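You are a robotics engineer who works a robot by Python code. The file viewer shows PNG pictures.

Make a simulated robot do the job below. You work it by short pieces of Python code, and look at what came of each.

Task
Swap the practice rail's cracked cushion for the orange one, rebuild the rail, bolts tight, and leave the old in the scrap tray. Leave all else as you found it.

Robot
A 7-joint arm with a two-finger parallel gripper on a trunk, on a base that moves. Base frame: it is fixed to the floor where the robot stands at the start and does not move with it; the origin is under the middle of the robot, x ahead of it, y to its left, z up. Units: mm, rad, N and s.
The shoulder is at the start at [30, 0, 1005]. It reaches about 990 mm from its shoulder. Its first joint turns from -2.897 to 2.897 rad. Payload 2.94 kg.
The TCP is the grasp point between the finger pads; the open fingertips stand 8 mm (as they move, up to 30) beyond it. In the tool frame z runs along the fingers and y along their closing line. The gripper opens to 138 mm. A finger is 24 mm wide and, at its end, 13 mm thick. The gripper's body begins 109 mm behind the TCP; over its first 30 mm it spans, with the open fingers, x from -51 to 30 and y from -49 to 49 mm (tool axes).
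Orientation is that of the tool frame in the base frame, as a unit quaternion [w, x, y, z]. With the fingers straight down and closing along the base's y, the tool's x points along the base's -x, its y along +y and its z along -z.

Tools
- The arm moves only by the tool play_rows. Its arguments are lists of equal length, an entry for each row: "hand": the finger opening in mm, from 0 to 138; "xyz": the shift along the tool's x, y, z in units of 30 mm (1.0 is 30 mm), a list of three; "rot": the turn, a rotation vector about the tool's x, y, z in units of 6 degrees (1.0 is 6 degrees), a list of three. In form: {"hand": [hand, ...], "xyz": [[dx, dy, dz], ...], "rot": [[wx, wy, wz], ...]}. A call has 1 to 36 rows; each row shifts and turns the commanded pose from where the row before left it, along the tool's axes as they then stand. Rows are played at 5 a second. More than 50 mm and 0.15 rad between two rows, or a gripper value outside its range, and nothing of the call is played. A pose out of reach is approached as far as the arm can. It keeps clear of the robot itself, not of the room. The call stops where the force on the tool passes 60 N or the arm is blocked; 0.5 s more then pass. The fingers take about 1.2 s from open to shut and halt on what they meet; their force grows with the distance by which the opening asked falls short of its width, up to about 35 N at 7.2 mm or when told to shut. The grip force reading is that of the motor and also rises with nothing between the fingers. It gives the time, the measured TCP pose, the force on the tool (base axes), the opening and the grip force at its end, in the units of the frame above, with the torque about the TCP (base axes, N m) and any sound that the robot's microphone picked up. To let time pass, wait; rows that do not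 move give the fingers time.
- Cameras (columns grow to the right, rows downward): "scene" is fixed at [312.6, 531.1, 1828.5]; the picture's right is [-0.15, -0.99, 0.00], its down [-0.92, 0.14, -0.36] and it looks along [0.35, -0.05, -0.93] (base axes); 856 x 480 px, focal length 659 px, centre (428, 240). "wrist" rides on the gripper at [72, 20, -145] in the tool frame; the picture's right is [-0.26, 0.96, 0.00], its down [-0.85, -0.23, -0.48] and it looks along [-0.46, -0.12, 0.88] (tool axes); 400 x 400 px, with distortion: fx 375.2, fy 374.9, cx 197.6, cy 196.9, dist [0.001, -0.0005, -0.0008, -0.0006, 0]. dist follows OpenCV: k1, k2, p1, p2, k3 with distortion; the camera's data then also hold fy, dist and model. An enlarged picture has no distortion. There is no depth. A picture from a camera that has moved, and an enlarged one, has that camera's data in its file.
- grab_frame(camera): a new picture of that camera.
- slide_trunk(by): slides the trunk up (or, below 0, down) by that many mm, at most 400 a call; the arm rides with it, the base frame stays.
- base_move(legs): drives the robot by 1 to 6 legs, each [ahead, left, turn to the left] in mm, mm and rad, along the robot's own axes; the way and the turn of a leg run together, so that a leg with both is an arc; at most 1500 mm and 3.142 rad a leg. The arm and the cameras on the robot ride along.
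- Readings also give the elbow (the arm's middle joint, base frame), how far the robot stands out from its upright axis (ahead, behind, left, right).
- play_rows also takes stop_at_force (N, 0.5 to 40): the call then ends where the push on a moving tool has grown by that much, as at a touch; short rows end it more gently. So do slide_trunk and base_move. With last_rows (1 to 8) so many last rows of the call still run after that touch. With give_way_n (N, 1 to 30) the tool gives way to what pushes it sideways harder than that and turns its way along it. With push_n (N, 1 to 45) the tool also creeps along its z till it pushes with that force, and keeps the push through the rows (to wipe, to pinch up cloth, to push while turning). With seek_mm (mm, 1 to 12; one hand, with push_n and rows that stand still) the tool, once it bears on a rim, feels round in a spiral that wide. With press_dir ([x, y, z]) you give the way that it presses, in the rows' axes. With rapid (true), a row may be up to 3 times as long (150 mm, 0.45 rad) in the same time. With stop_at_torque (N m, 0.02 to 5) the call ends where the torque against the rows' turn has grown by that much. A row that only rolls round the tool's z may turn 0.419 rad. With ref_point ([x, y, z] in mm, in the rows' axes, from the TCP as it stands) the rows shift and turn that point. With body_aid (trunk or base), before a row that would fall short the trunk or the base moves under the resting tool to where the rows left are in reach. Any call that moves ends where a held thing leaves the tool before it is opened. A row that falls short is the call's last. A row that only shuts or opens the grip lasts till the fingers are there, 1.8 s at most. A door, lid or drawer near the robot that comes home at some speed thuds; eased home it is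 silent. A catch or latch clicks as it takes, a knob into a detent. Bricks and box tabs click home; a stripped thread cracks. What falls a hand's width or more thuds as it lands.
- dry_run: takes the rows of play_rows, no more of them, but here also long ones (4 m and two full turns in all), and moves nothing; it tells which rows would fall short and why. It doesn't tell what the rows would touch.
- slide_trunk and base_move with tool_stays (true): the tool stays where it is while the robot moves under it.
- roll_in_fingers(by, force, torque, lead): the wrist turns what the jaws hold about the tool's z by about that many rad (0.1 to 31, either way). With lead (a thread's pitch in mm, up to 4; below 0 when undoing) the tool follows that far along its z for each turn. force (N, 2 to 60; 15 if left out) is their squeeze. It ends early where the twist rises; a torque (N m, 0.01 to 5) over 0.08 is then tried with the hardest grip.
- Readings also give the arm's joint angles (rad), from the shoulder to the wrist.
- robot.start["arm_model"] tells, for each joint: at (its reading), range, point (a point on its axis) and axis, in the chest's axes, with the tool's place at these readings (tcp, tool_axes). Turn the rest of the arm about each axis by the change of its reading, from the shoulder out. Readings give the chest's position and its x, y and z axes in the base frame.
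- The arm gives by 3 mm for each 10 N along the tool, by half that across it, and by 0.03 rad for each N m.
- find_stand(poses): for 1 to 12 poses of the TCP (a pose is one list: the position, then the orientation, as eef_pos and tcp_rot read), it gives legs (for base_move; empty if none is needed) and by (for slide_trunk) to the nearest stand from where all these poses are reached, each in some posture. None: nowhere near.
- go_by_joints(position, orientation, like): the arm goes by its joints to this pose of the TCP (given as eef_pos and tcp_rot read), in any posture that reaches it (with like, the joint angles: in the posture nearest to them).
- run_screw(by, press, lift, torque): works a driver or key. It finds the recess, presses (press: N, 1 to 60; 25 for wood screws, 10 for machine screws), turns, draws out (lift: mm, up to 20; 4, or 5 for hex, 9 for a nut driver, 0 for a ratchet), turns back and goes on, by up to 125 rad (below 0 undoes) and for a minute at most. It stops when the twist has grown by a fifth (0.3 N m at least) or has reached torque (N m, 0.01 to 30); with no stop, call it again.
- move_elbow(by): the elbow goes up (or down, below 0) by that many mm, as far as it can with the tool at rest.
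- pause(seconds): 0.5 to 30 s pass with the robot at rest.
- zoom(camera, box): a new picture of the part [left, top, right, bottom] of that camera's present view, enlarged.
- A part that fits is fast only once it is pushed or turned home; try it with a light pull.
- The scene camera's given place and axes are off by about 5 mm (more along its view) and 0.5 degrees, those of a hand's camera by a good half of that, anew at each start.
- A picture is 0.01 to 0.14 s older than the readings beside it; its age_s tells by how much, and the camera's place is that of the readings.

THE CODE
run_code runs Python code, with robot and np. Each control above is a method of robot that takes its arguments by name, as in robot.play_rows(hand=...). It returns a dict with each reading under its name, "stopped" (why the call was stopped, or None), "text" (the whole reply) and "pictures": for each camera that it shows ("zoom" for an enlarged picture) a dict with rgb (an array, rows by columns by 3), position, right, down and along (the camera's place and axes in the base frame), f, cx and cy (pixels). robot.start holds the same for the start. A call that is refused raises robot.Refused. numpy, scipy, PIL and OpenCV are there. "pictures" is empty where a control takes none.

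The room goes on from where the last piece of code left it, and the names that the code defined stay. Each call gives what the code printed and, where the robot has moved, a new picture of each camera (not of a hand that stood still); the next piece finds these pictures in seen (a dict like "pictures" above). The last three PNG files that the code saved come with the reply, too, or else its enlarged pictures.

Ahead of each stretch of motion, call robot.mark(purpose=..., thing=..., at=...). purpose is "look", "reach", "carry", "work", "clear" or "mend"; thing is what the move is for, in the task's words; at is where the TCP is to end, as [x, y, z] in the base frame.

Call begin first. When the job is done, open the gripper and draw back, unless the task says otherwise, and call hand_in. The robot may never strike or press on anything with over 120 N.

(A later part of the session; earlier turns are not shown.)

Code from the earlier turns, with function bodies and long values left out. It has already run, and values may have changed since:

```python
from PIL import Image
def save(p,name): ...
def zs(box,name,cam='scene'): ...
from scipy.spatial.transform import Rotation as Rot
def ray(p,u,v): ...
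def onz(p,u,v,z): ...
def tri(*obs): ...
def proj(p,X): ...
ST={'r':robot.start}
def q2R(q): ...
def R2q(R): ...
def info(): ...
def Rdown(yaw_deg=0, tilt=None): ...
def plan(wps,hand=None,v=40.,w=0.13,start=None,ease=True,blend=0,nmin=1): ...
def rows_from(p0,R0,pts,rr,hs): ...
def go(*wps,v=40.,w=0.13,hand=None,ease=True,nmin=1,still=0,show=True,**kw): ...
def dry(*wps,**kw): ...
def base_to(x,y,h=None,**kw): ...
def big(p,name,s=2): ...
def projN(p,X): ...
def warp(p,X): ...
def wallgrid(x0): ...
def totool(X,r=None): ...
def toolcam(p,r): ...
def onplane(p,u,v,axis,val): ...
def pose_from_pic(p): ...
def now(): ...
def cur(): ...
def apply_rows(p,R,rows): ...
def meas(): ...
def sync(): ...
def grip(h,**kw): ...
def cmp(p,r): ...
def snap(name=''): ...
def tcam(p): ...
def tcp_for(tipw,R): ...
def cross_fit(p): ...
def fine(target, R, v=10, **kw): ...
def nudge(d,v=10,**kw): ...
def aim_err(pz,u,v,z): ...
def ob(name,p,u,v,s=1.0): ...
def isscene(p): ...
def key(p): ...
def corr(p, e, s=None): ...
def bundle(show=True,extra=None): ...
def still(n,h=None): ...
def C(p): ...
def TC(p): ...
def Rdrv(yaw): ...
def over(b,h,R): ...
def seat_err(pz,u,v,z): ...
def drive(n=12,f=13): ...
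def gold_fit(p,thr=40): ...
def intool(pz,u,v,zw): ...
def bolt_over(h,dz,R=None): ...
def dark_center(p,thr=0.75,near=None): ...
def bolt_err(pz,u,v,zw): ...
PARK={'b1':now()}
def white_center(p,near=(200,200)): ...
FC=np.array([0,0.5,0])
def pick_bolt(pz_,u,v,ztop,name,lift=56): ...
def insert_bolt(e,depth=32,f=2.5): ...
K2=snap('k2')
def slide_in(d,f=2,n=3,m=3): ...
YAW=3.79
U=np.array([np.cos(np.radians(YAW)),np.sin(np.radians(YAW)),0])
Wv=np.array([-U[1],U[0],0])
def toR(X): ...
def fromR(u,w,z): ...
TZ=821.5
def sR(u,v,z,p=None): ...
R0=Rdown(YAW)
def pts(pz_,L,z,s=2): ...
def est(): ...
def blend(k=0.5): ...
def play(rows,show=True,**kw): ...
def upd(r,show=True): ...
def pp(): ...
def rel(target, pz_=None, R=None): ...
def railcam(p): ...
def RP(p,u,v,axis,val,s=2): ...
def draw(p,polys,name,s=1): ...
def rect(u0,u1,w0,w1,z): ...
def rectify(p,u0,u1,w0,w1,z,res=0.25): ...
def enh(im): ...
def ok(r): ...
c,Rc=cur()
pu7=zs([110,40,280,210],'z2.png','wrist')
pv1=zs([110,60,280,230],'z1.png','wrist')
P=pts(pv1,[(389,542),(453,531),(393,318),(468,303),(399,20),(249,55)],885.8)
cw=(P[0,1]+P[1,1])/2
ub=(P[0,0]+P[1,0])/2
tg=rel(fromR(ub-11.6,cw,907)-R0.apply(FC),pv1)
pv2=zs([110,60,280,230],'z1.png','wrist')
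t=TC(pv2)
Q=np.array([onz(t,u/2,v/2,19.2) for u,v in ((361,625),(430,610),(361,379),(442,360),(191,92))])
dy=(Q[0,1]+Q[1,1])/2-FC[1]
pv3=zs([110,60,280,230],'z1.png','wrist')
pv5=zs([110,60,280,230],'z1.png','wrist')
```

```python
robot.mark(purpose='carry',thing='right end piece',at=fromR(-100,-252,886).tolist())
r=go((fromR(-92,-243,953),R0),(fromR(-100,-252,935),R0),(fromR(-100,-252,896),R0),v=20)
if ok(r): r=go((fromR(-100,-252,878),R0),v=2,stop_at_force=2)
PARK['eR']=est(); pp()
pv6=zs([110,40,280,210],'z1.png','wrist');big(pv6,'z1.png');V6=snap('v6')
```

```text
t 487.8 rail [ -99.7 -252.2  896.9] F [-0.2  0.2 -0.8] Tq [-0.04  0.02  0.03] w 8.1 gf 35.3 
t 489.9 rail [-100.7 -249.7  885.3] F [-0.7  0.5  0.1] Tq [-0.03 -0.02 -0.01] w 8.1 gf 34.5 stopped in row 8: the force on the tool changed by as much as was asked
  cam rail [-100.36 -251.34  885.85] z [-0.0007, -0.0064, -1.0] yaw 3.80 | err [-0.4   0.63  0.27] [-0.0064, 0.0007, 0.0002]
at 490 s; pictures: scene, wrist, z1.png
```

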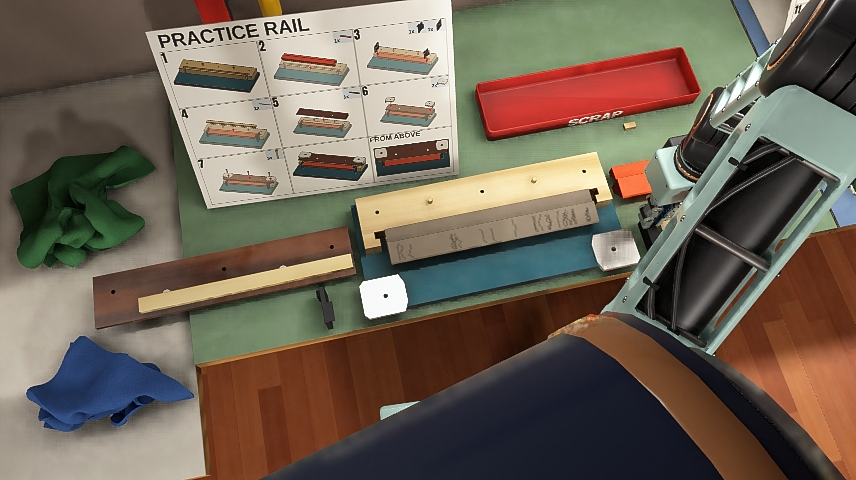

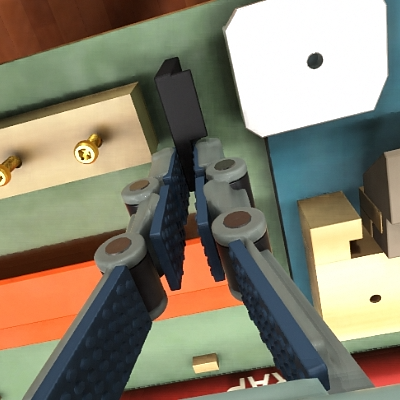

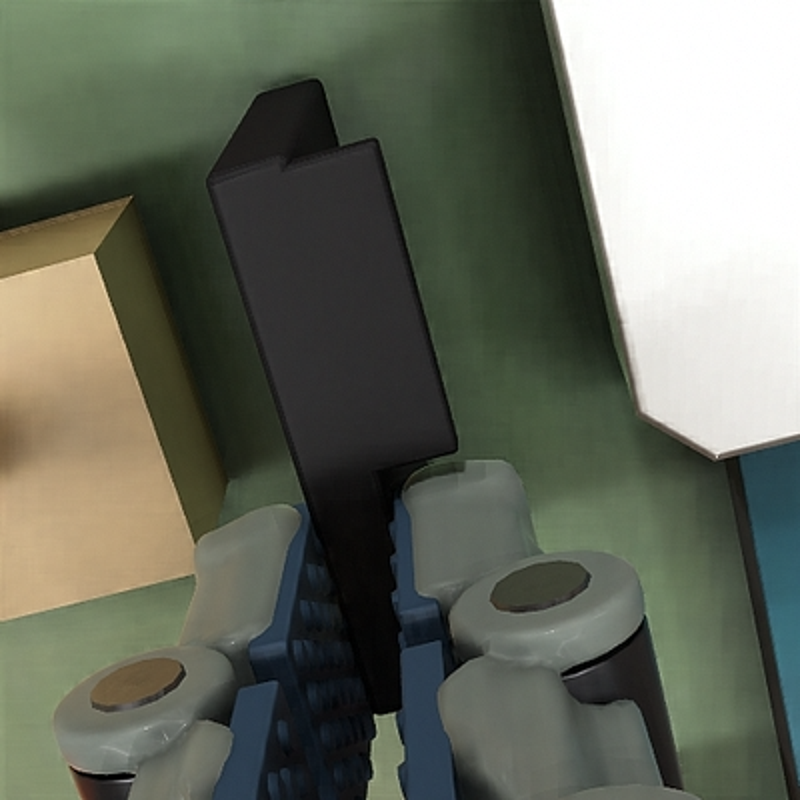

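```python
pw1=zs([300,140,400,280],'z1.png','wrist');big(pw1,'z1.png')
robot.mark(purpose='clear',thing='right end piece',at=(cur()[0]+[0,0,30]).tolist())
play(dict(hand=[7,11,16,20],xyz=[[0,0,0]]*4,rot=[[0,0,0]]*4))
c,Rc=cur()
go((c+U*2+[0,0,6],R0),(c+U*3+[0,0,24],R0),v=8)
pv7=zs([110,40,280,210],'z2.png','wrist')
pw2_=zs([280,120,400,260],'z2.png','wrist');big(pw2_,'z2.png')
so=zs([565,150,655,230],'z3.png')
```

```text
t 491.3 rail [ -99.3 -250.6  886.3] F [0.6 0.2 0.2] Tq [-0.02  0.02 -0.02] w 20.0 gf 0.0 mean force: [-0.15, 0.07, 0.09]
t 492.6 rail [ -97.4 -251.8  909.5] F [ 0.1 -0.1 -0.2] Tq [ 0.01 -0.01 -0.02] w 20.0 gf 0.0
at 493 s; pictures: scene, wrist, z1.png, z2.png, z3.png
```

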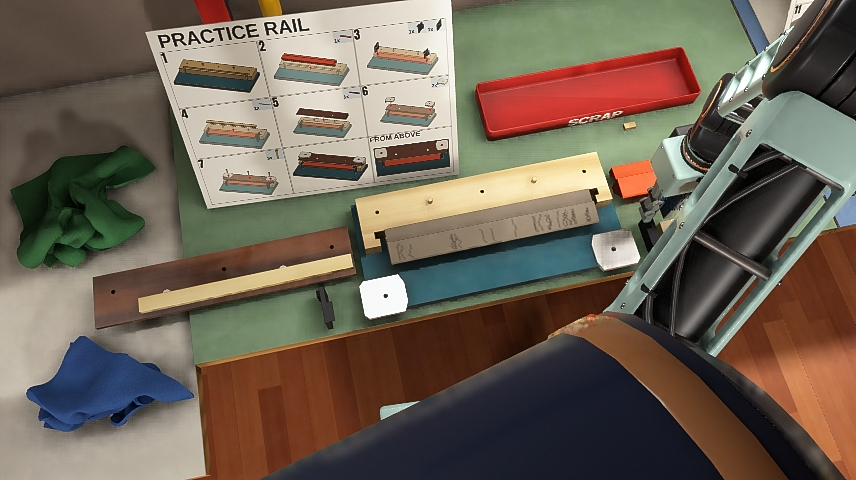

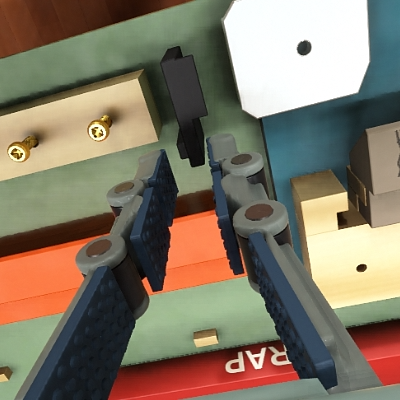

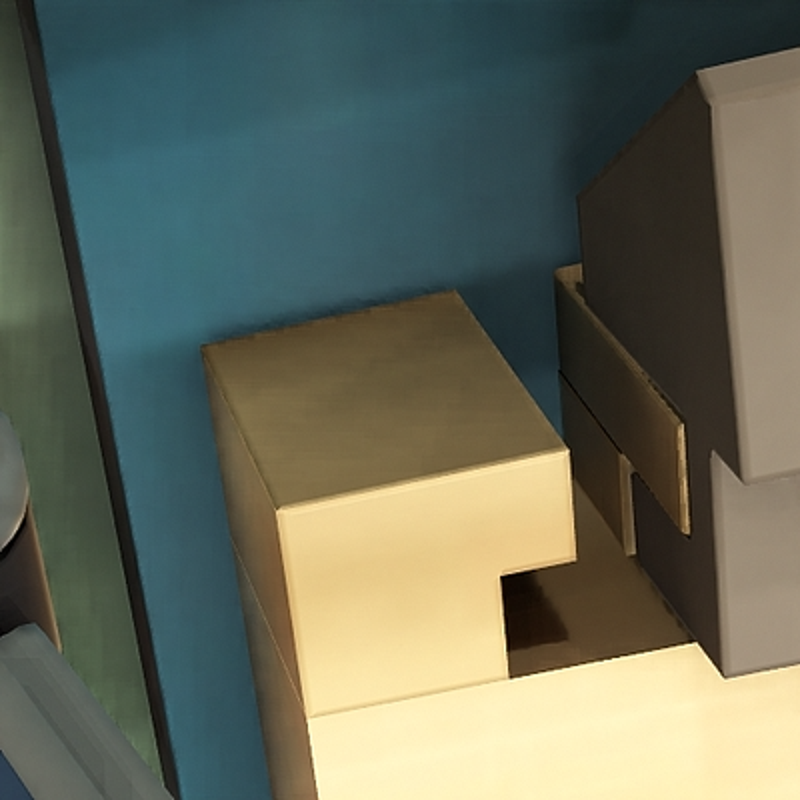

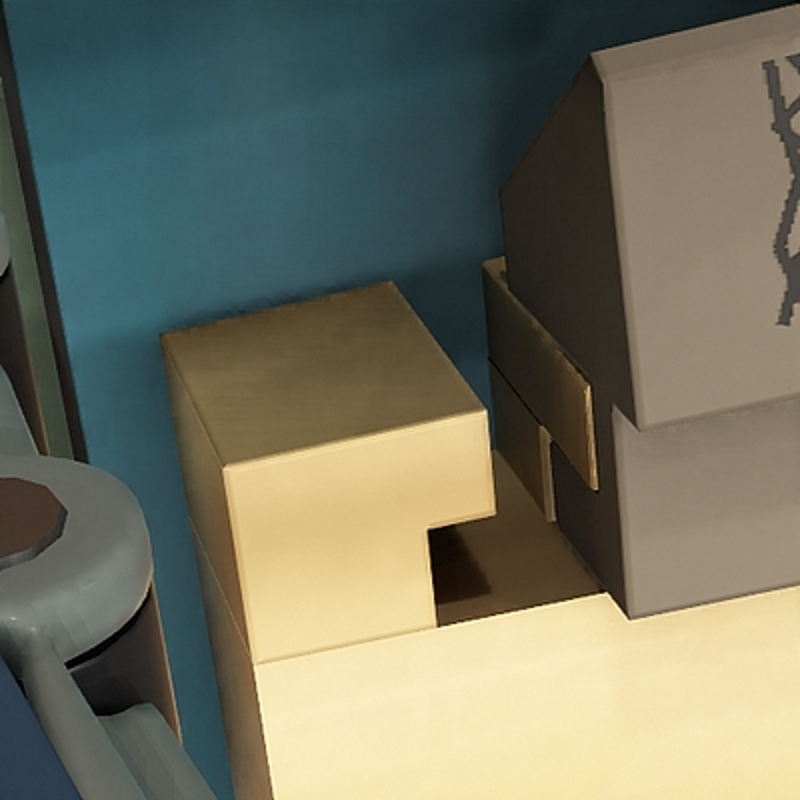

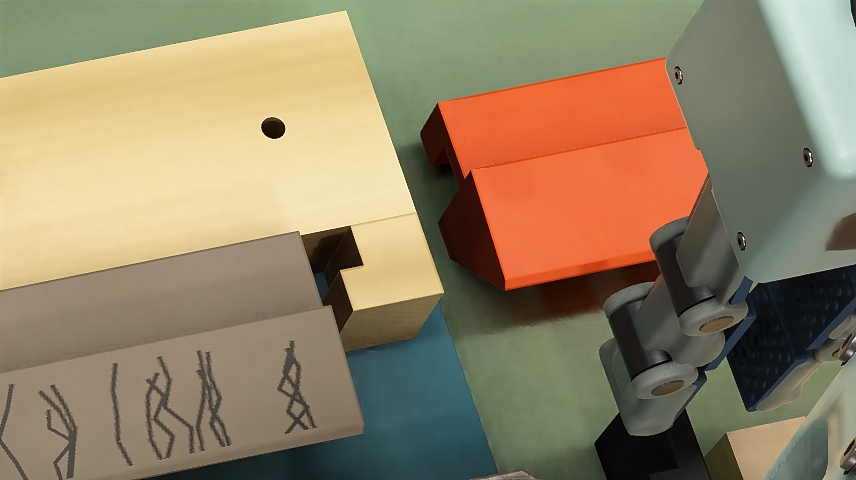

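```python
print('check',RP(pw1,308,718,'z',871),RP(pw1,569,449,'z',871),RP(pw1,509,678,'z',871),RP(pw1,697,643,'z',871))
for n,(u,v) in dict(nose=(697,72),noseTop=(710,106),under=(579,200),bottomRear=(585,305),stepTop=(745,485),stepBot=(712,450),rearTop=(725,677),hookR=(690,535),hookF=(683,422),tongueF=(635,473),tongueB=(636,555)).items(): print(n,RP(pw1,u,v,'w',-164.8))
for n,(u,v) in dict(wallTopF=(679,424),wallTopB=(688,535),wallBotF=(557,272),floorF=(621,457),floorB=(628,557)).items(): print(n,RP(pw1,u,v,'w',-165.8))
print('orange')
for n,(u,v) in dict(nose=(506,289),noseTop=(503,275),under=(449,256),bottomRear=(438,223),stepTop=(470,169),stepBot=(465,178),rearTop=(439,102),tongueBB=(420,134),tongueBF=(432,166)).items(): print(n,RP(so,u,v,'w',-225.5,1))
print('old',[RP(so,u,v,'z',z,1) for u,v,z in ((299,232,877),(331,306,882),(364,433,878))])
```

```text
check [ -31.75 -200.3   871.  ] [ -55.84 -175.12  871.  ] [ -31.85 -181.82  871.  ] [ -31.66 -164.95  871.  ]
nose [ -90.78 -164.8   874.35]
noseTop [ -88.8  -164.8   876.57]
under [ -66.13 -164.8   846.83]
bottomRear [ -54.54 -164.8   846.76]
stepTop [ -56.25 -164.8   881.4 ]
stepBot [ -55.72 -164.8   875.12]
rearTop [ -32.03 -164.8   876.51]
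hookR [ -43.13 -164.8   869.89]
hookF [ -54.91 -164.8   869.24]
tongueF [ -41.78 -164.8   857.51]
tongueB [ -31.51 -164.8   856.72]
wallTopF [ -56.02 -165.8   870.94]
wallTopB [ -44.87 -165.8   872.02]
wallBotF [ -56.24 -165.8   842.48]
floorF [ -43.51 -165.8   856.93]
floorB [ -32.   -165.8   857.39]
orange
nose [ -50.49 -225.5   850.4 ]
noseTop [ -46.8  -225.5   851.62]
under [ -26.47 -225.5   820.76]
bottomRear [ -16.21 -225.5   821.08]
stepTop [ -15.62 -225.5   854.4 ]
stepBot [ -15.82 -225.5   849.19]
rearTop [   7.71 -225.5   849.68]
tongueBB [   7.77 -225.5   829.83]
tongueBF [  -2.7  -225.5   830.38]
old [array([ -32.99, -165.74,  877.  ]), array([ -57.21, -165.76,  882.  ]), array([ -92.06, -164.83,  878.  ])]
at 493 s; pictures: none, as the robot has not moved
```

```python
blend(0.6)
def Rtilt(deg,yaw=90): return Rot.from_rotvec(-np.radians(deg)*Wv)*Rdown(YAW+yaw)
RT=Rtilt(5); print(RT.apply([0,0,1]),RT.apply([0,1,0]))
gc=fromR(-63.3,0,897)-RT.apply(FC)
robot.mark(purpose='reach',thing='cracked cushion',at=gc.tolist())
zt=RT.apply([0,0,1])
go((fromR(-92,-215,945),Rdown(YAW+15),30),(gc-zt*50-Wv*15,Rtilt(4,85),74),(gc-zt*25,RT,74),still=1)
pp()
X1=snap('x1')
px1=zs([60,40,340,320],'z1.png','wrist');big(px1,'z1.png')
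px1b=zs([130,270,330,400],'z2.png','wrist');big(px1b,'z2.png')
```

```text
[ 0.09  0.01 -1.  ] [-0.99 -0.07 -0.09]
t 496.2 rail [-64.1   1.1 921.7] F [ 0.4  0.5 -0.1] Tq [ 0.03 -0.03 -0.02] w 73.5 gf 0.1 
  cam rail [-64.45   0.15 921.27] z [0.084, 0.0022, -0.9965] yaw 93.76 | err [ 0.52  0.18 -0.68] [-0.0035, 0.0029, -0.0008]
at 496 s; pictures: scene, wrist, z1.png, z2.png
```

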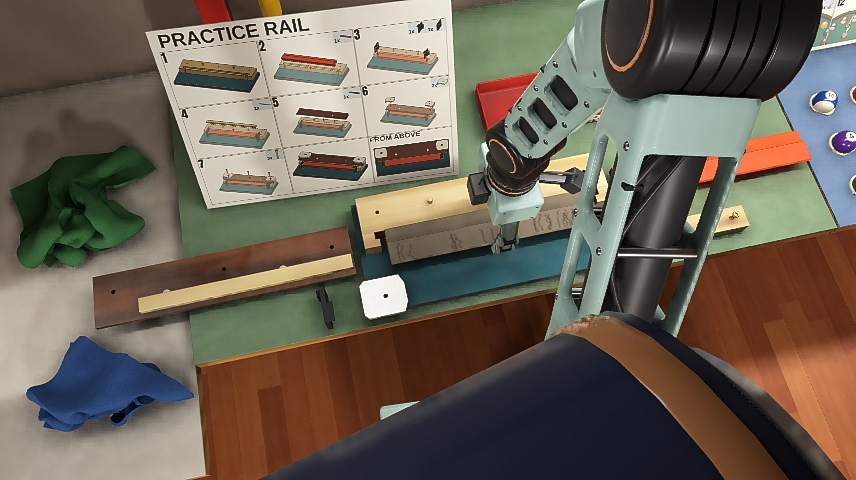

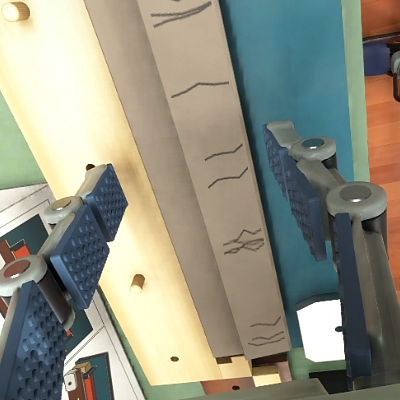

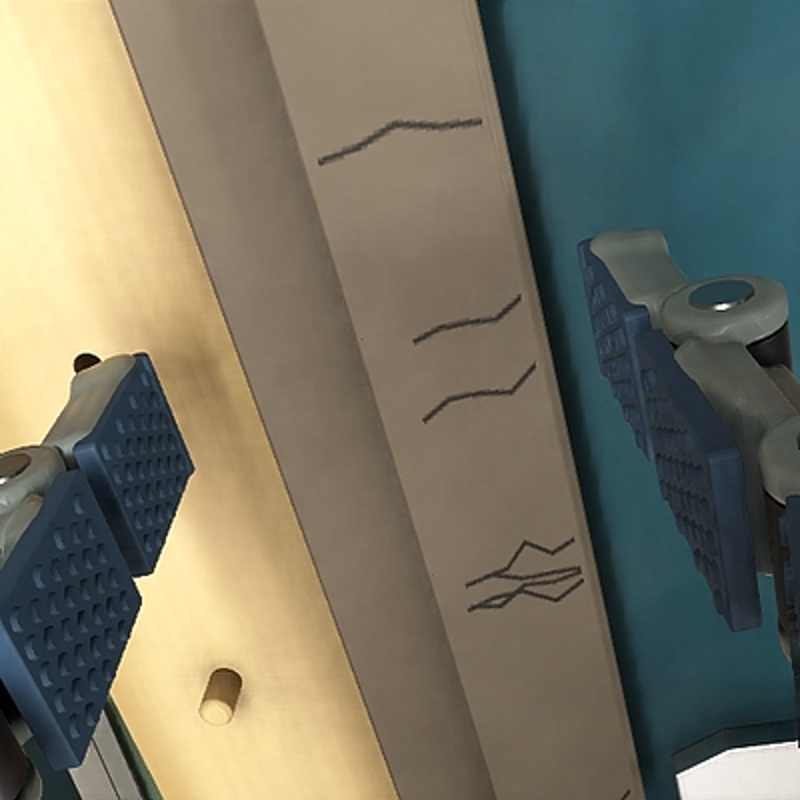

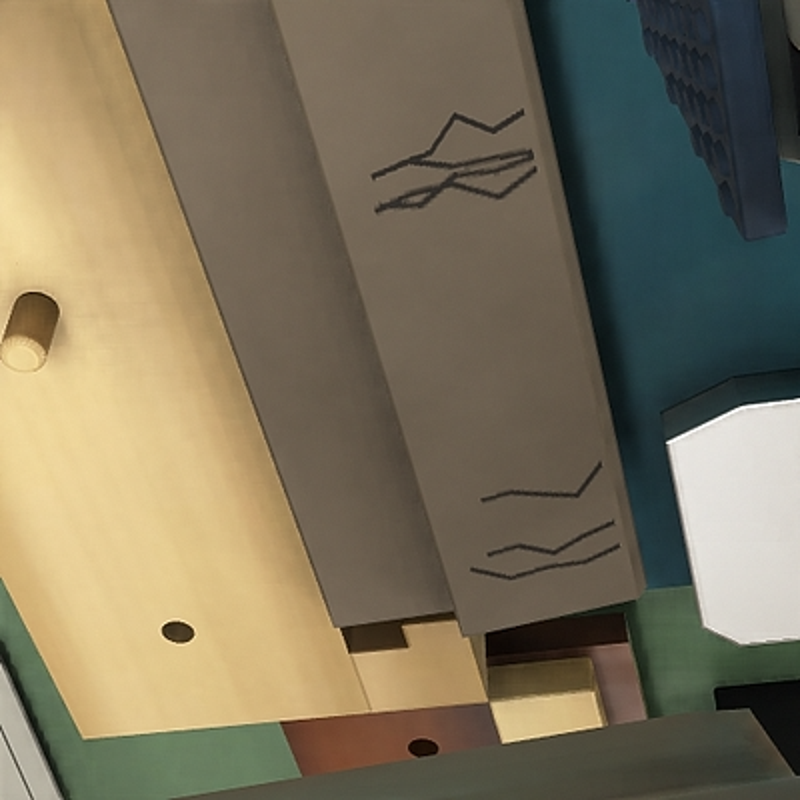

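```python
a=pts(px1,[(110,0),(398,797)],877); b=pts(px1,[(477,0),(645,797)],875); print(a,b)
print('end',pts(px1b,[(334,628)],877),pts(px1b,[(465,636)],882),pts(px1b,[(645,597)],875),pts(px1b,[(177,632),(86,738)],871))
ur=a[:,0].mean()
tg=rel(fromR(ur-31.3,0,897)-RT.apply(FC),px1)
go((tg+[0,0,8],RT,72),v=12)
go((tg+[0,0,-6],RT,70),v=2,stop_at_force=2)
pp()
px2=zs([60,40,340,320],'z1.png','wrist');big(px2,'z1.png')
```

```text
[[-32.97 -64.48 877.  ]
 [-33.13 123.57 877.  ]] [[-91.73 -49.29 875.  ]
 [-91.8  135.66 875.  ]]
end [[-33.27 165.42 877.  ]] [[-58.24 164.79 882.  ]] [[-91.1  168.05 875.  ]] [[ -0.03 169.56 871.  ]
 [ 29.01 199.35 871.  ]]
t 497.3 rail [-63.7  -1.3 905.2] F [ 0.3  0.1 -0.4] Tq [ 0.02 -0.01  0.01] w 72.6 gf 0.1 
t 499.6 rail [-62.4   0.7 895.2] F [0.2 0.3 0.8] Tq [0.05 0.03 0.01] w 70.7 gf 0.1 stopped in row 9: the force on the tool changed by as much as was asked
  cam rail [-63.77   0.42 894.78] z [0.0844, 0.0036, -0.9964] yaw 93.82 | err [ 0.57  0.61 -0.21] [-0.0022, 0.0026, 0.0004]
at 500 s; pictures: scene, wrist, z1.png
```

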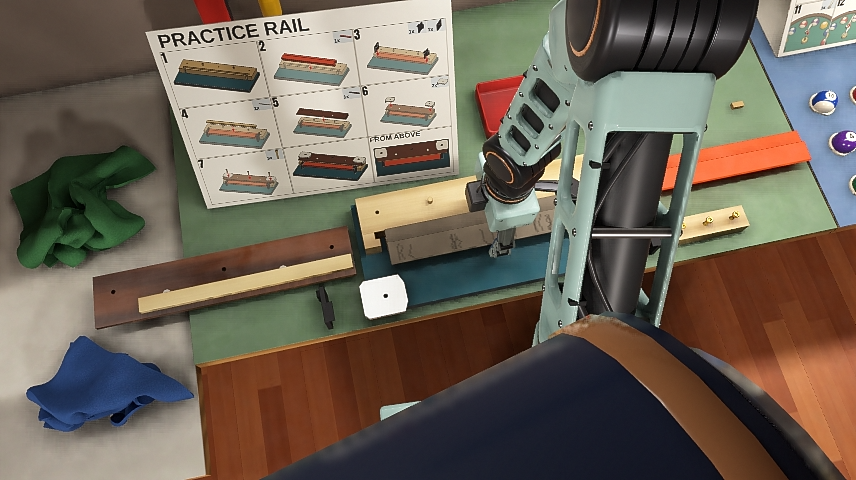

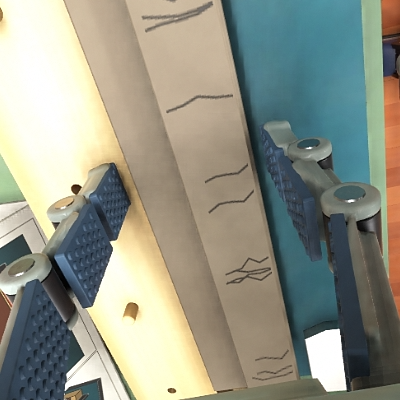

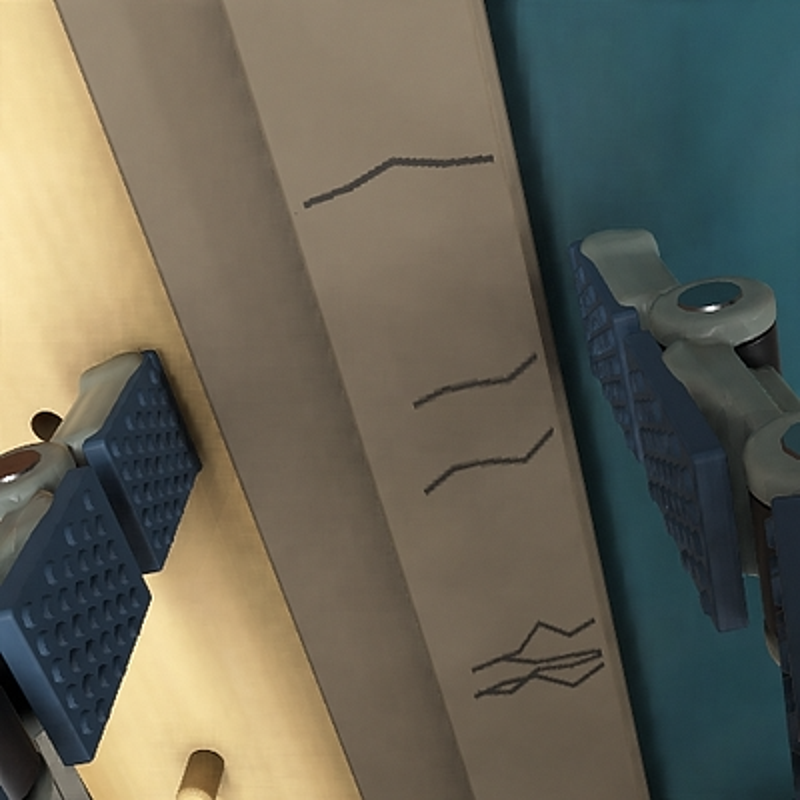

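```python
nudge([0,0,1.4],v=2)
grip(52.5)
OCG=est(); pp()
px3=zs([60,40,340,320],'z1.png','wrist')
robot.mark(purpose='carry',thing='cracked cushion',at=fromR(160,-232,875).tolist())
r=nudge([0,0,12],v=2,stop_at_force=14,still=2)
pp()
px4=zs([60,40,340,320],'z1.png','wrist')
Image.fromarray(np.hstack([px3['rgb'],px4['rgb']])).resize((1600,800),Image.BICUBIC).save('z1.png')
zs([360,170,640,290],'z2.png');
```

```text
t 500.3 rail [-62.2   0.7 896.6] F [-0.1 -0.2 -1. ] Tq [ 0.04 -0.03 -0.01] w 70.7 gf 0.1 
t 501.4 rail [-62.7  -1.3 895.4] F [0.  0.5 1.6] Tq [-0.35 -0.05 -0.05] w 58.1 gf 20.7 mean force: [-0.36, -0.06, 2.22]
  cam rail [-62.89  -0.63 895.57] z [0.0846, 0.0008, -0.9964] yaw 93.90 | err [ 1.52 -0.38 -0.82] [-0.0051, 0.0024, 0.0015]
t 503.6 rail [-63.7   0.9 907.3] F [-0.1  0.5 -3.6] Tq [ 0.    0.02 -0.04] w 58.1 gf 20.2 mean force: [-0.37, 0.07, -3.3]
  cam rail [-62.84   1.04 905.87] z [0.0824, 0.0029, -0.9966] yaw 93.77 | err [ 1.45  1.29 -2.51] [-0.0029, 0.0046, -0.0006]
at 504 s; pictures: scene, wrist, z1.png, z2.png
```

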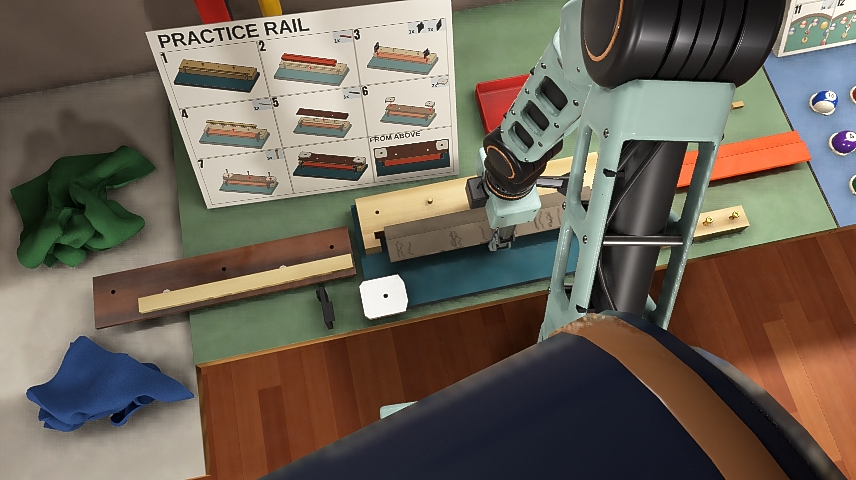

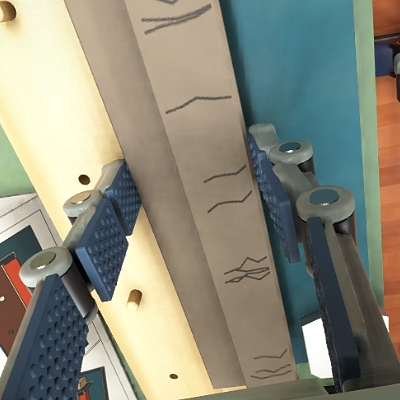

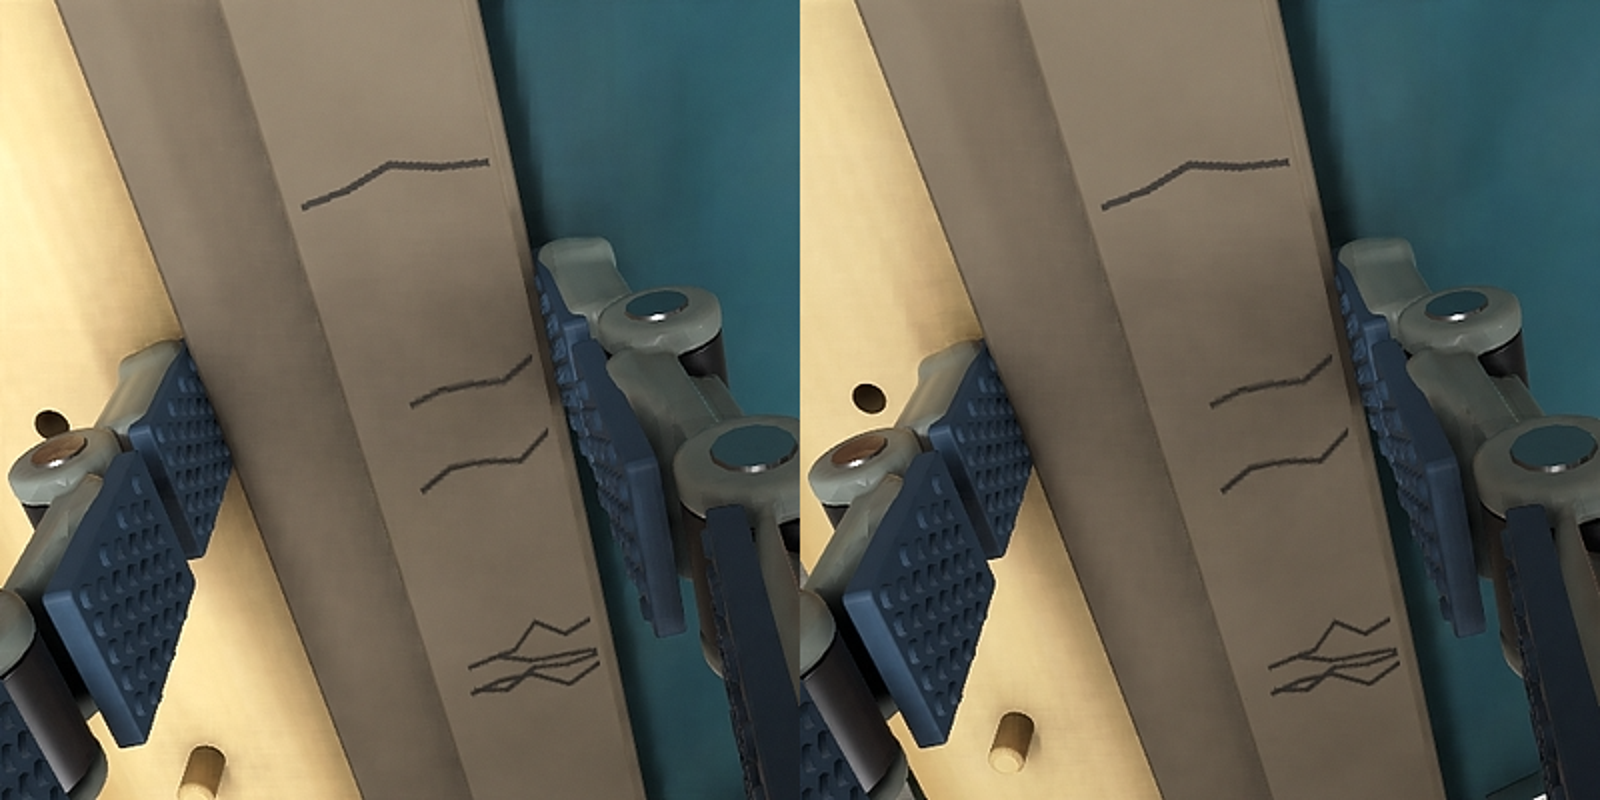

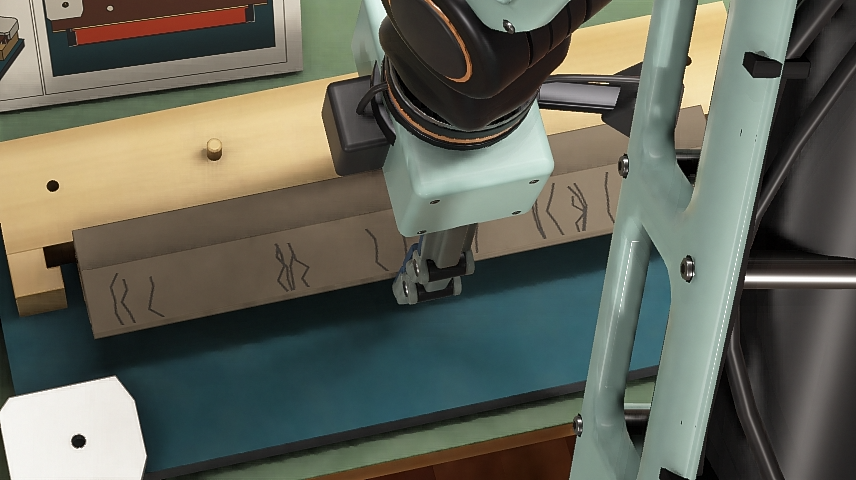

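```python
r=nudge([0,0,20],v=4,stop_at_force=10)
c,Rc=cur()
if ok(r): r=go((c+[0,0,20],RT),(fromR(-10,-172,948),RT),(fromR(145,-230,945),RT),(fromR(160,-232,918),RT),v=18,still=1)
pp();info()
Y1=snap('y1')
py1=zs([0,0,400,400],'z1.png','wrist');big(py1,'z1.png')
sy=zs([460,30,720,160],'z2.png')
```

```text
t 505.5 rail [-62.    1.  928.9] F [-0.1  0.3 -3.9] Tq [-0.01  0.01  0.01] w 58.1 gf 20.7 
t 510.8 rail [ 161.9 -231.5  915.6] F [ 0.5  0.6 -4.3] Tq [-0.01 -0.02  0.01] w 58.1 gf 20.3 
  cam rail [ 162.75 -232.06  915.82] z [0.0887, 0.0027, -0.9961] yaw 93.93 | err [ 2.75  0.12 -2.18] [-0.0033, -0.0018, 0.0021]
joint angles [0.693, 1.079, 0.497, 1.267, -0.534, 0.84, -1.752]
elbow [594.0, 196.5, 1370.1]
trunk travel left (down, up) [-450.0, 4.0]
robot x, y, heading [300.6, 403.0, -0.018]
stands out [664.0, 283.0, 283.0, 341.0]
chest position [299.9, 400.0, 1229.1]
at 511 s; pictures: scene, wrist, z1.png, z2.png
```

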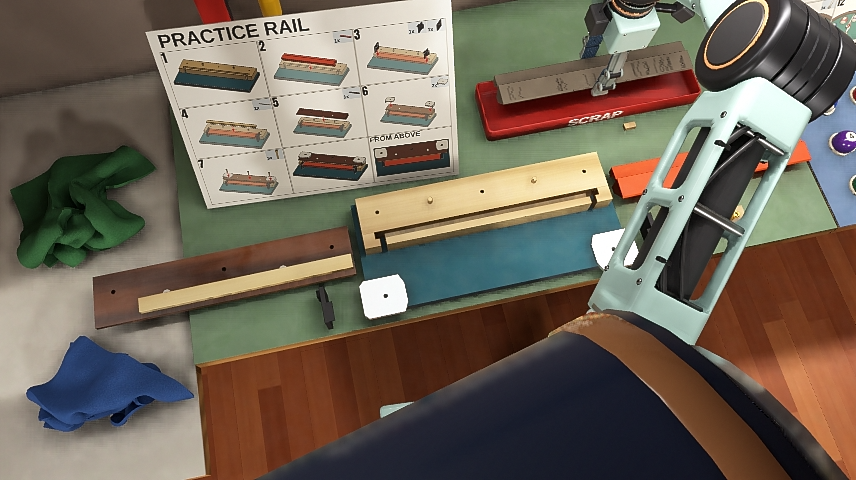

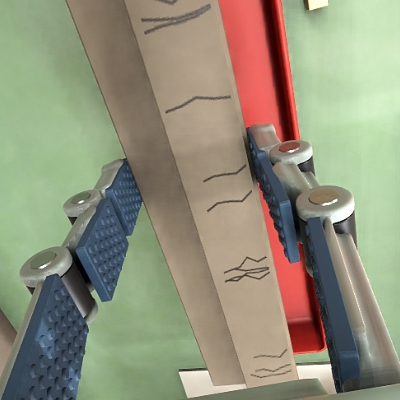

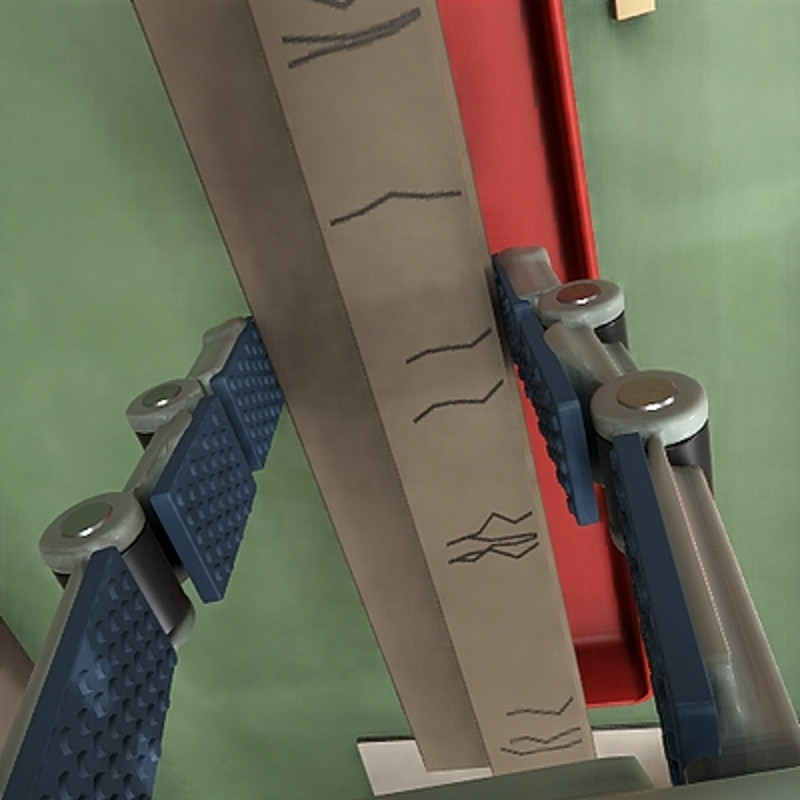

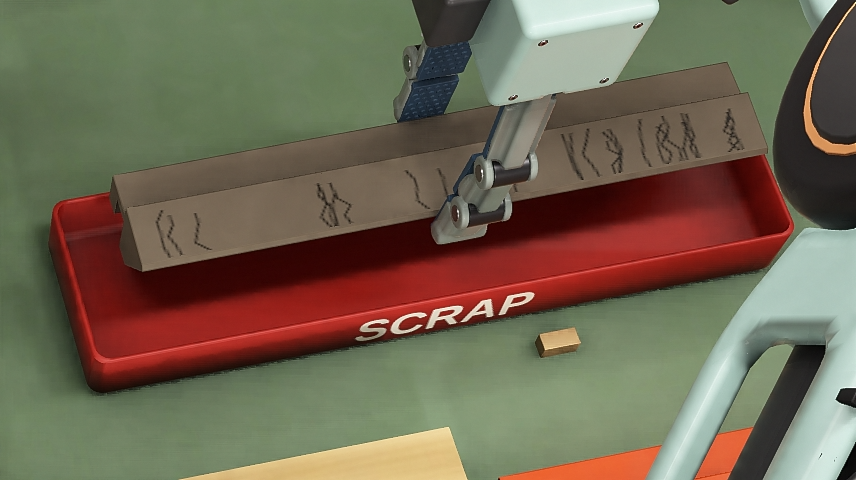

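```python
for z in (846,851,856,861):
    print(z,'wrist front',RP(py1,563,0,'z',z)[:2],RP(py1,598,270,'z',z)[:2],'end',RP(py1,620,706,'z',z)[:2],'| scene front',RP(sy,130,357,'z',z,1)[:2],RP(sy,770,238,'z',z,1)[:2],'back',RP(sy,80,198,'z',z,1)[:2],'left',RP(sy,75,290,'z',z,1)[:2],'right',RP(sy,780,190,'z',z,1)[:2],
      '| K2 back',RP(K2,360,288,'z',z,1)[:2],'front',RP(K2,330,182,'z',z,1)[:2])
print('bottom front',RP(sy,130,389,'z',TZ,1))
print('cushion',RP(sy,111,175,'z',897,1),RP(sy,726,63,'z',897,1),RP(sy,141,271,'z',895,1),RP(sy,767,152,'z',895,1))
```

```text
846 wrist front [ 106.72 -290.22] [ 107.27 -218.38] end [122.31 -28.57] | scene front [115.48 -61.36] [ 114.12 -410.79] back [214.41 -59.5 ] left [160.16 -43.24] right [ 141.29 -426.57] | K2 back [223.11 -60.38] front [ 95.6  -76.96]
851 wrist front [ 107.2  -290.51] [ 107.74 -220.37] end [122.43 -35.04] | scene front [112.8  -60.11] [ 111.43 -407.76] back [211.22 -58.25] left [157.25 -42.07] right [ 138.47 -423.45] | K2 back [218.03 -61.93] front [ 92.73 -78.22]
856 wrist front [ 107.68 -290.81] [ 108.21 -222.36] end [122.54 -41.5 ] | scene front [110.11 -58.85] [ 108.75 -404.72] back [208.03 -57.  ] left [154.33 -40.91] right [ 135.65 -420.34] | K2 back [212.95 -63.48] front [ 89.86 -79.48]
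861 wrist front [ 108.16 -291.1 ] [ 108.68 -224.35] end [122.65 -47.97] | scene front [107.42 -57.59] [ 106.07 -401.68] back [204.83 -55.75] left [151.41 -39.74] right [ 132.83 -417.22] | K2 back [207.87 -65.03] front [ 86.99 -80.75]
bottom front [110.08 -62.72 821.5 ]
cushion [191.84 -65.45 897.  ] [ 191.75 -394.74  897.  ] [135.31 -66.65 895.  ] [ 136.66 -397.6   895.  ]
at 511 s; pictures: none, as the robot has not moved
```

```python
print(toR(cur()[0]))
```

```text
[ 160. -232.  918.]
at 511 s; pictures: none, as the robot has not moved
```

```python
pp(); print(ST['hand'])
s=robot.grab_frame(camera='scene')['pictures']['scene']; big(s,'a1.png')
p=snap('x'); big(p,'a2.png')
```

```text
cam rail [ 162.75 -232.06  915.82] z [0.0887, 0.0027, -0.9961] yaw 93.93 | err [ 2.75  0.12 -2.18] [-0.0033, -0.0018, 0.0021]
52.5
at 511 s; pictures: a1.png, a2.png
```

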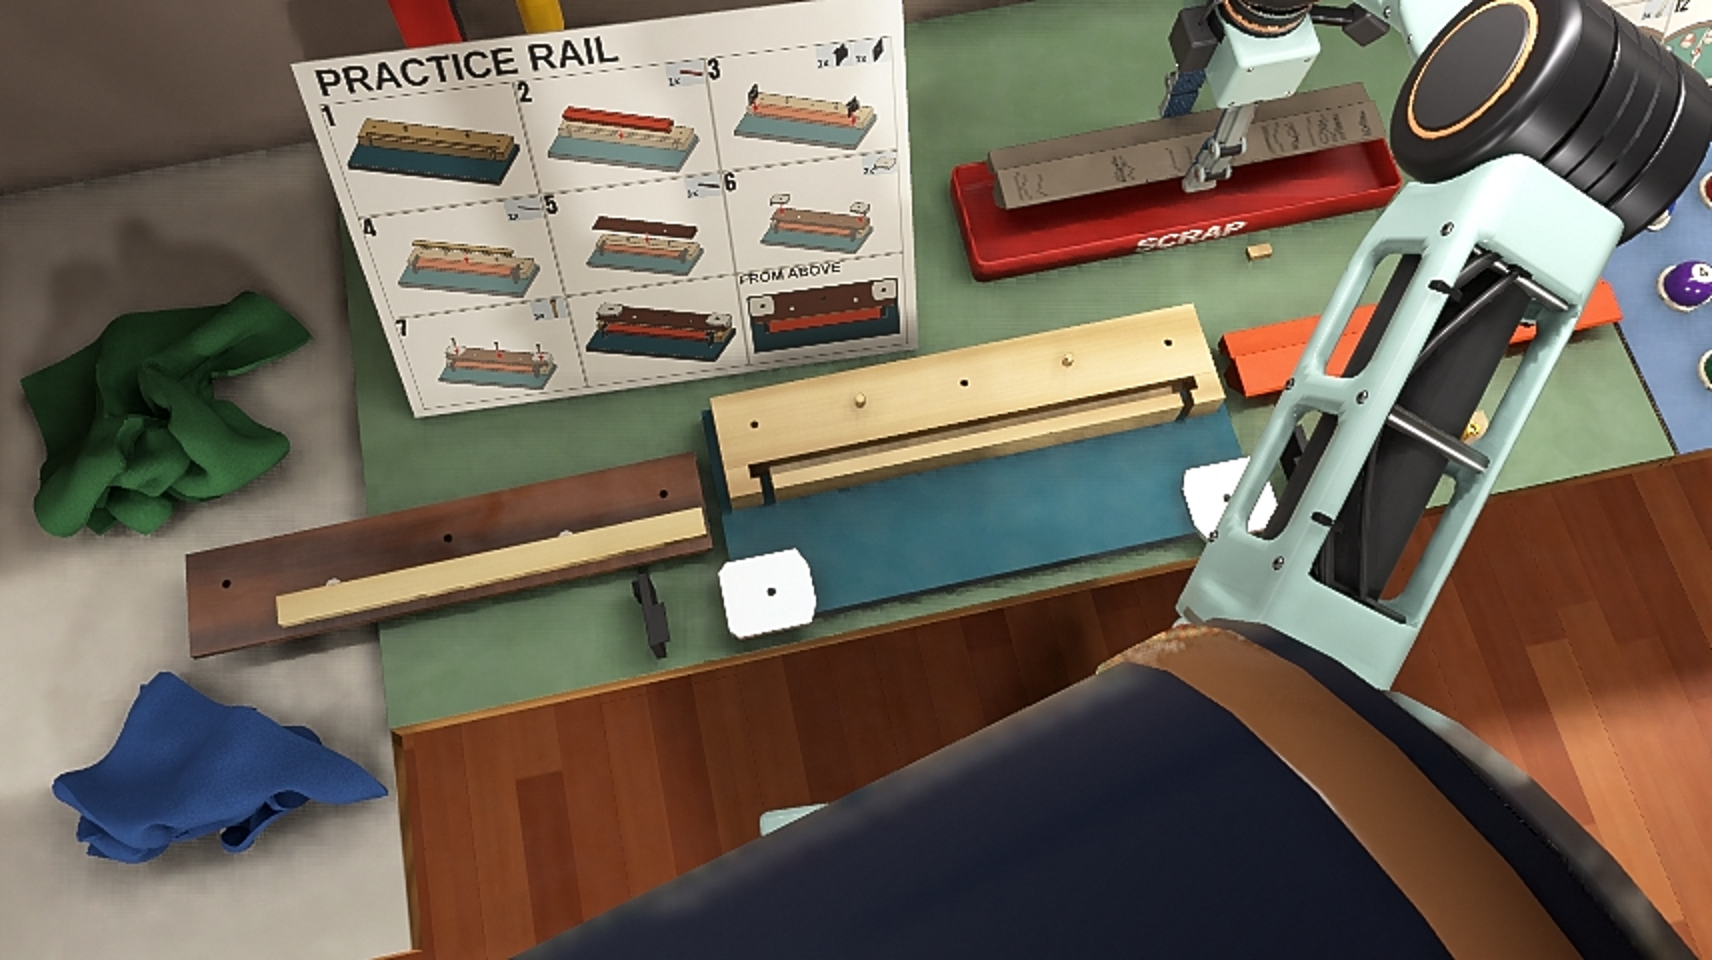

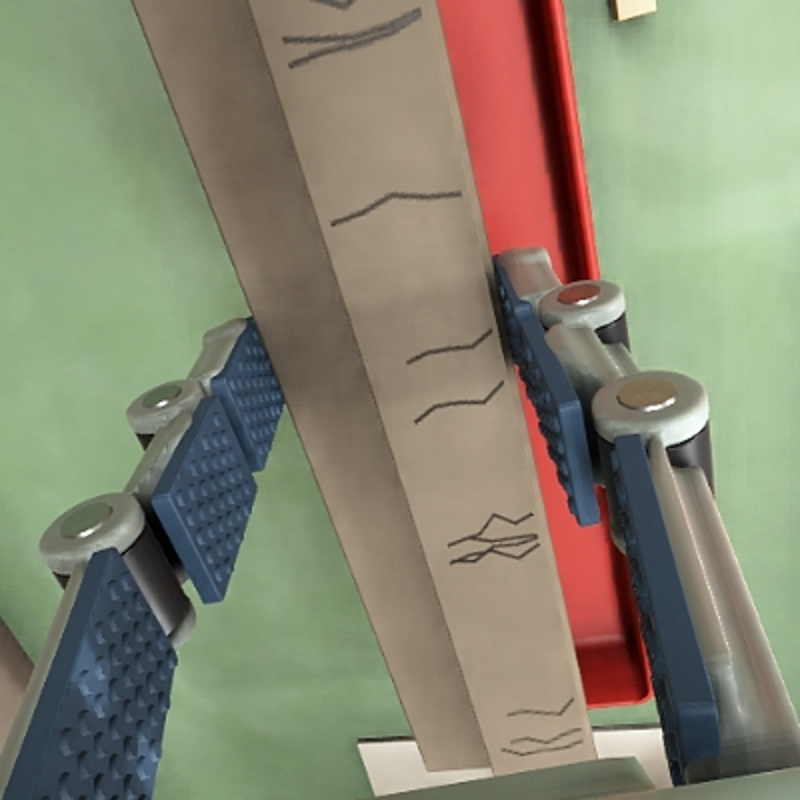

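```python
robot.mark(purpose='carry',thing='cracked cushion into the scrap tray',at=fromR(155.5,-232,872).tolist())
r=go((fromR(154.5,-232,905),RT),(fromR(154.5,-232,891),RT),v=10)
if ok(r):
    r=go((fromR(154.5,-232,868),RT),v=3,ease=False,stop_at_force=3)
    print(r['stopped']); pp()
p=snap('tray'); big(p,'a2.png')
zs([450,20,730,160],'a1.png')
```

```text
t 512.1 rail [ 156.  -230.3  889.8] F [-0.7  1.  -3.5] Tq [0.04 0.03 0.01] w 57.6 gf 20.0 
t 514.1 rail [ 155.2 -231.2  873.7] F [ 0.  -0.3 -1.1] Tq [ 0.29 -0.03  0.03] w 57.6 gf 20.9 stopped in row 7: the force on the tool changed by as much as was asked
stopped in row 7: the force on the tool changed by as much as was asked; the commanded pose now lies on the row's line, as far along as the tool got
  cam rail [ 157.18 -229.35  873.7 ] z [0.0901, 0.0031, -0.9959] yaw 93.88 | err [ 2.5   2.83 -0.  ] [-0.0028, -0.0032, 0.0013]
at 514 s; pictures: scene, wrist, a2.png, a1.png
```

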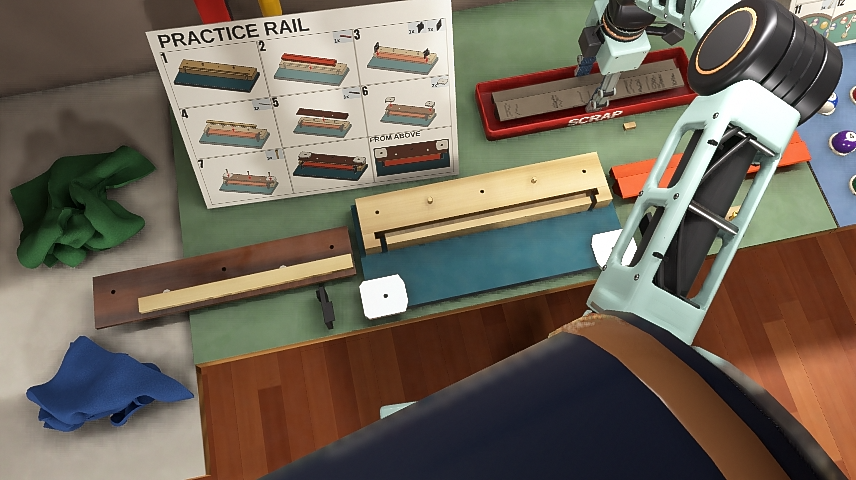

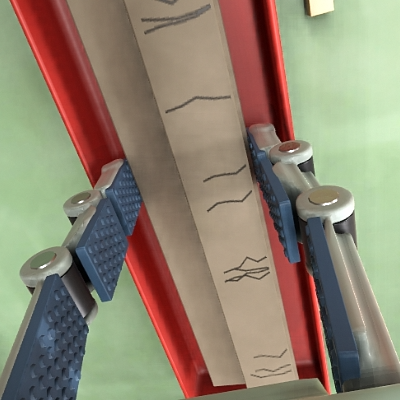

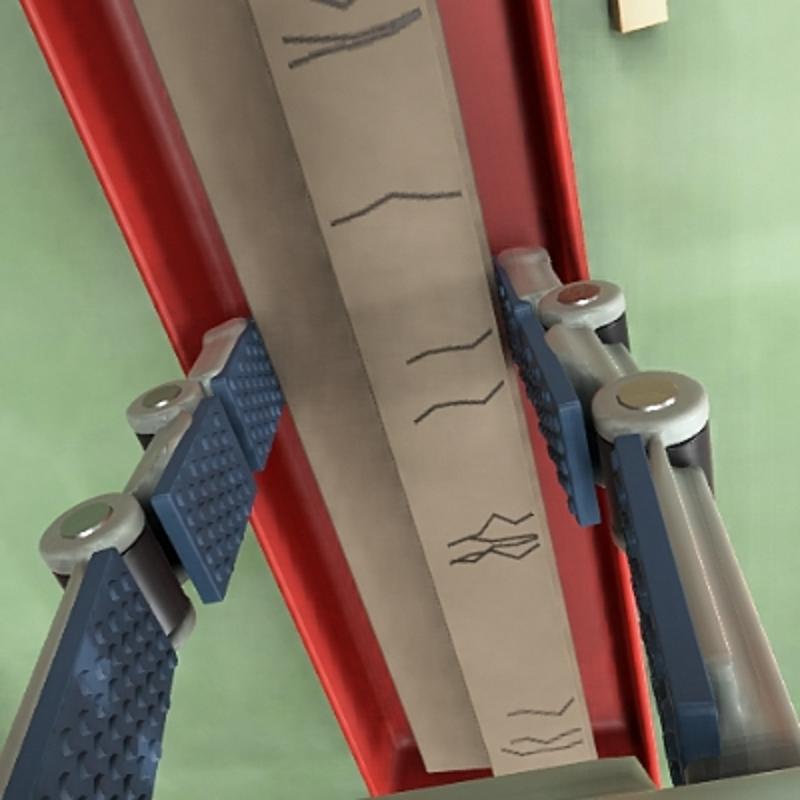

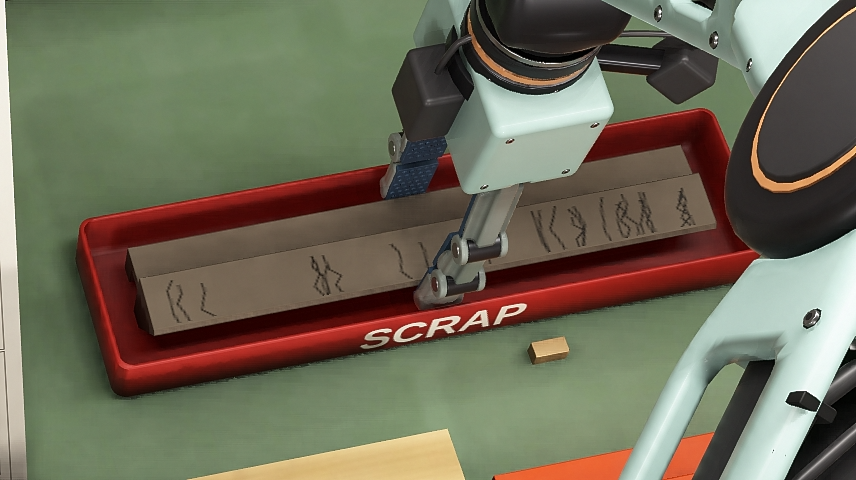

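```python
r=nudge([0,0,-1.2],v=2)
robot.mark(purpose='clear',thing='cracked cushion',at=fromR(154,-232,930).tolist())
r=play(dict(hand=[57,61,65,65],xyz=[[0,0,0]]*4,rot=[[0,0,0]]*4))
p=snap('tray2'); big(p,'a2.png')
zs([450,20,730,160],'a1.png')
```

```text
t 514.5 rail [ 155.1 -231.5  873.7] F [0.1 0.6 0. ] Tq [-0.06 -0.01 -0.07] w 57.6 gf 20.1 
t 515.8 rail [ 157.2 -231.2  874.1] F [ 0.7 -0.4  0.5] Tq [ 0.01 -0.02  0.  ] w 64.6 gf 0.1 mean force: [0.47, 0.08, -0.12]
at 516 s; pictures: scene, wrist, a2.png, a1.png
```

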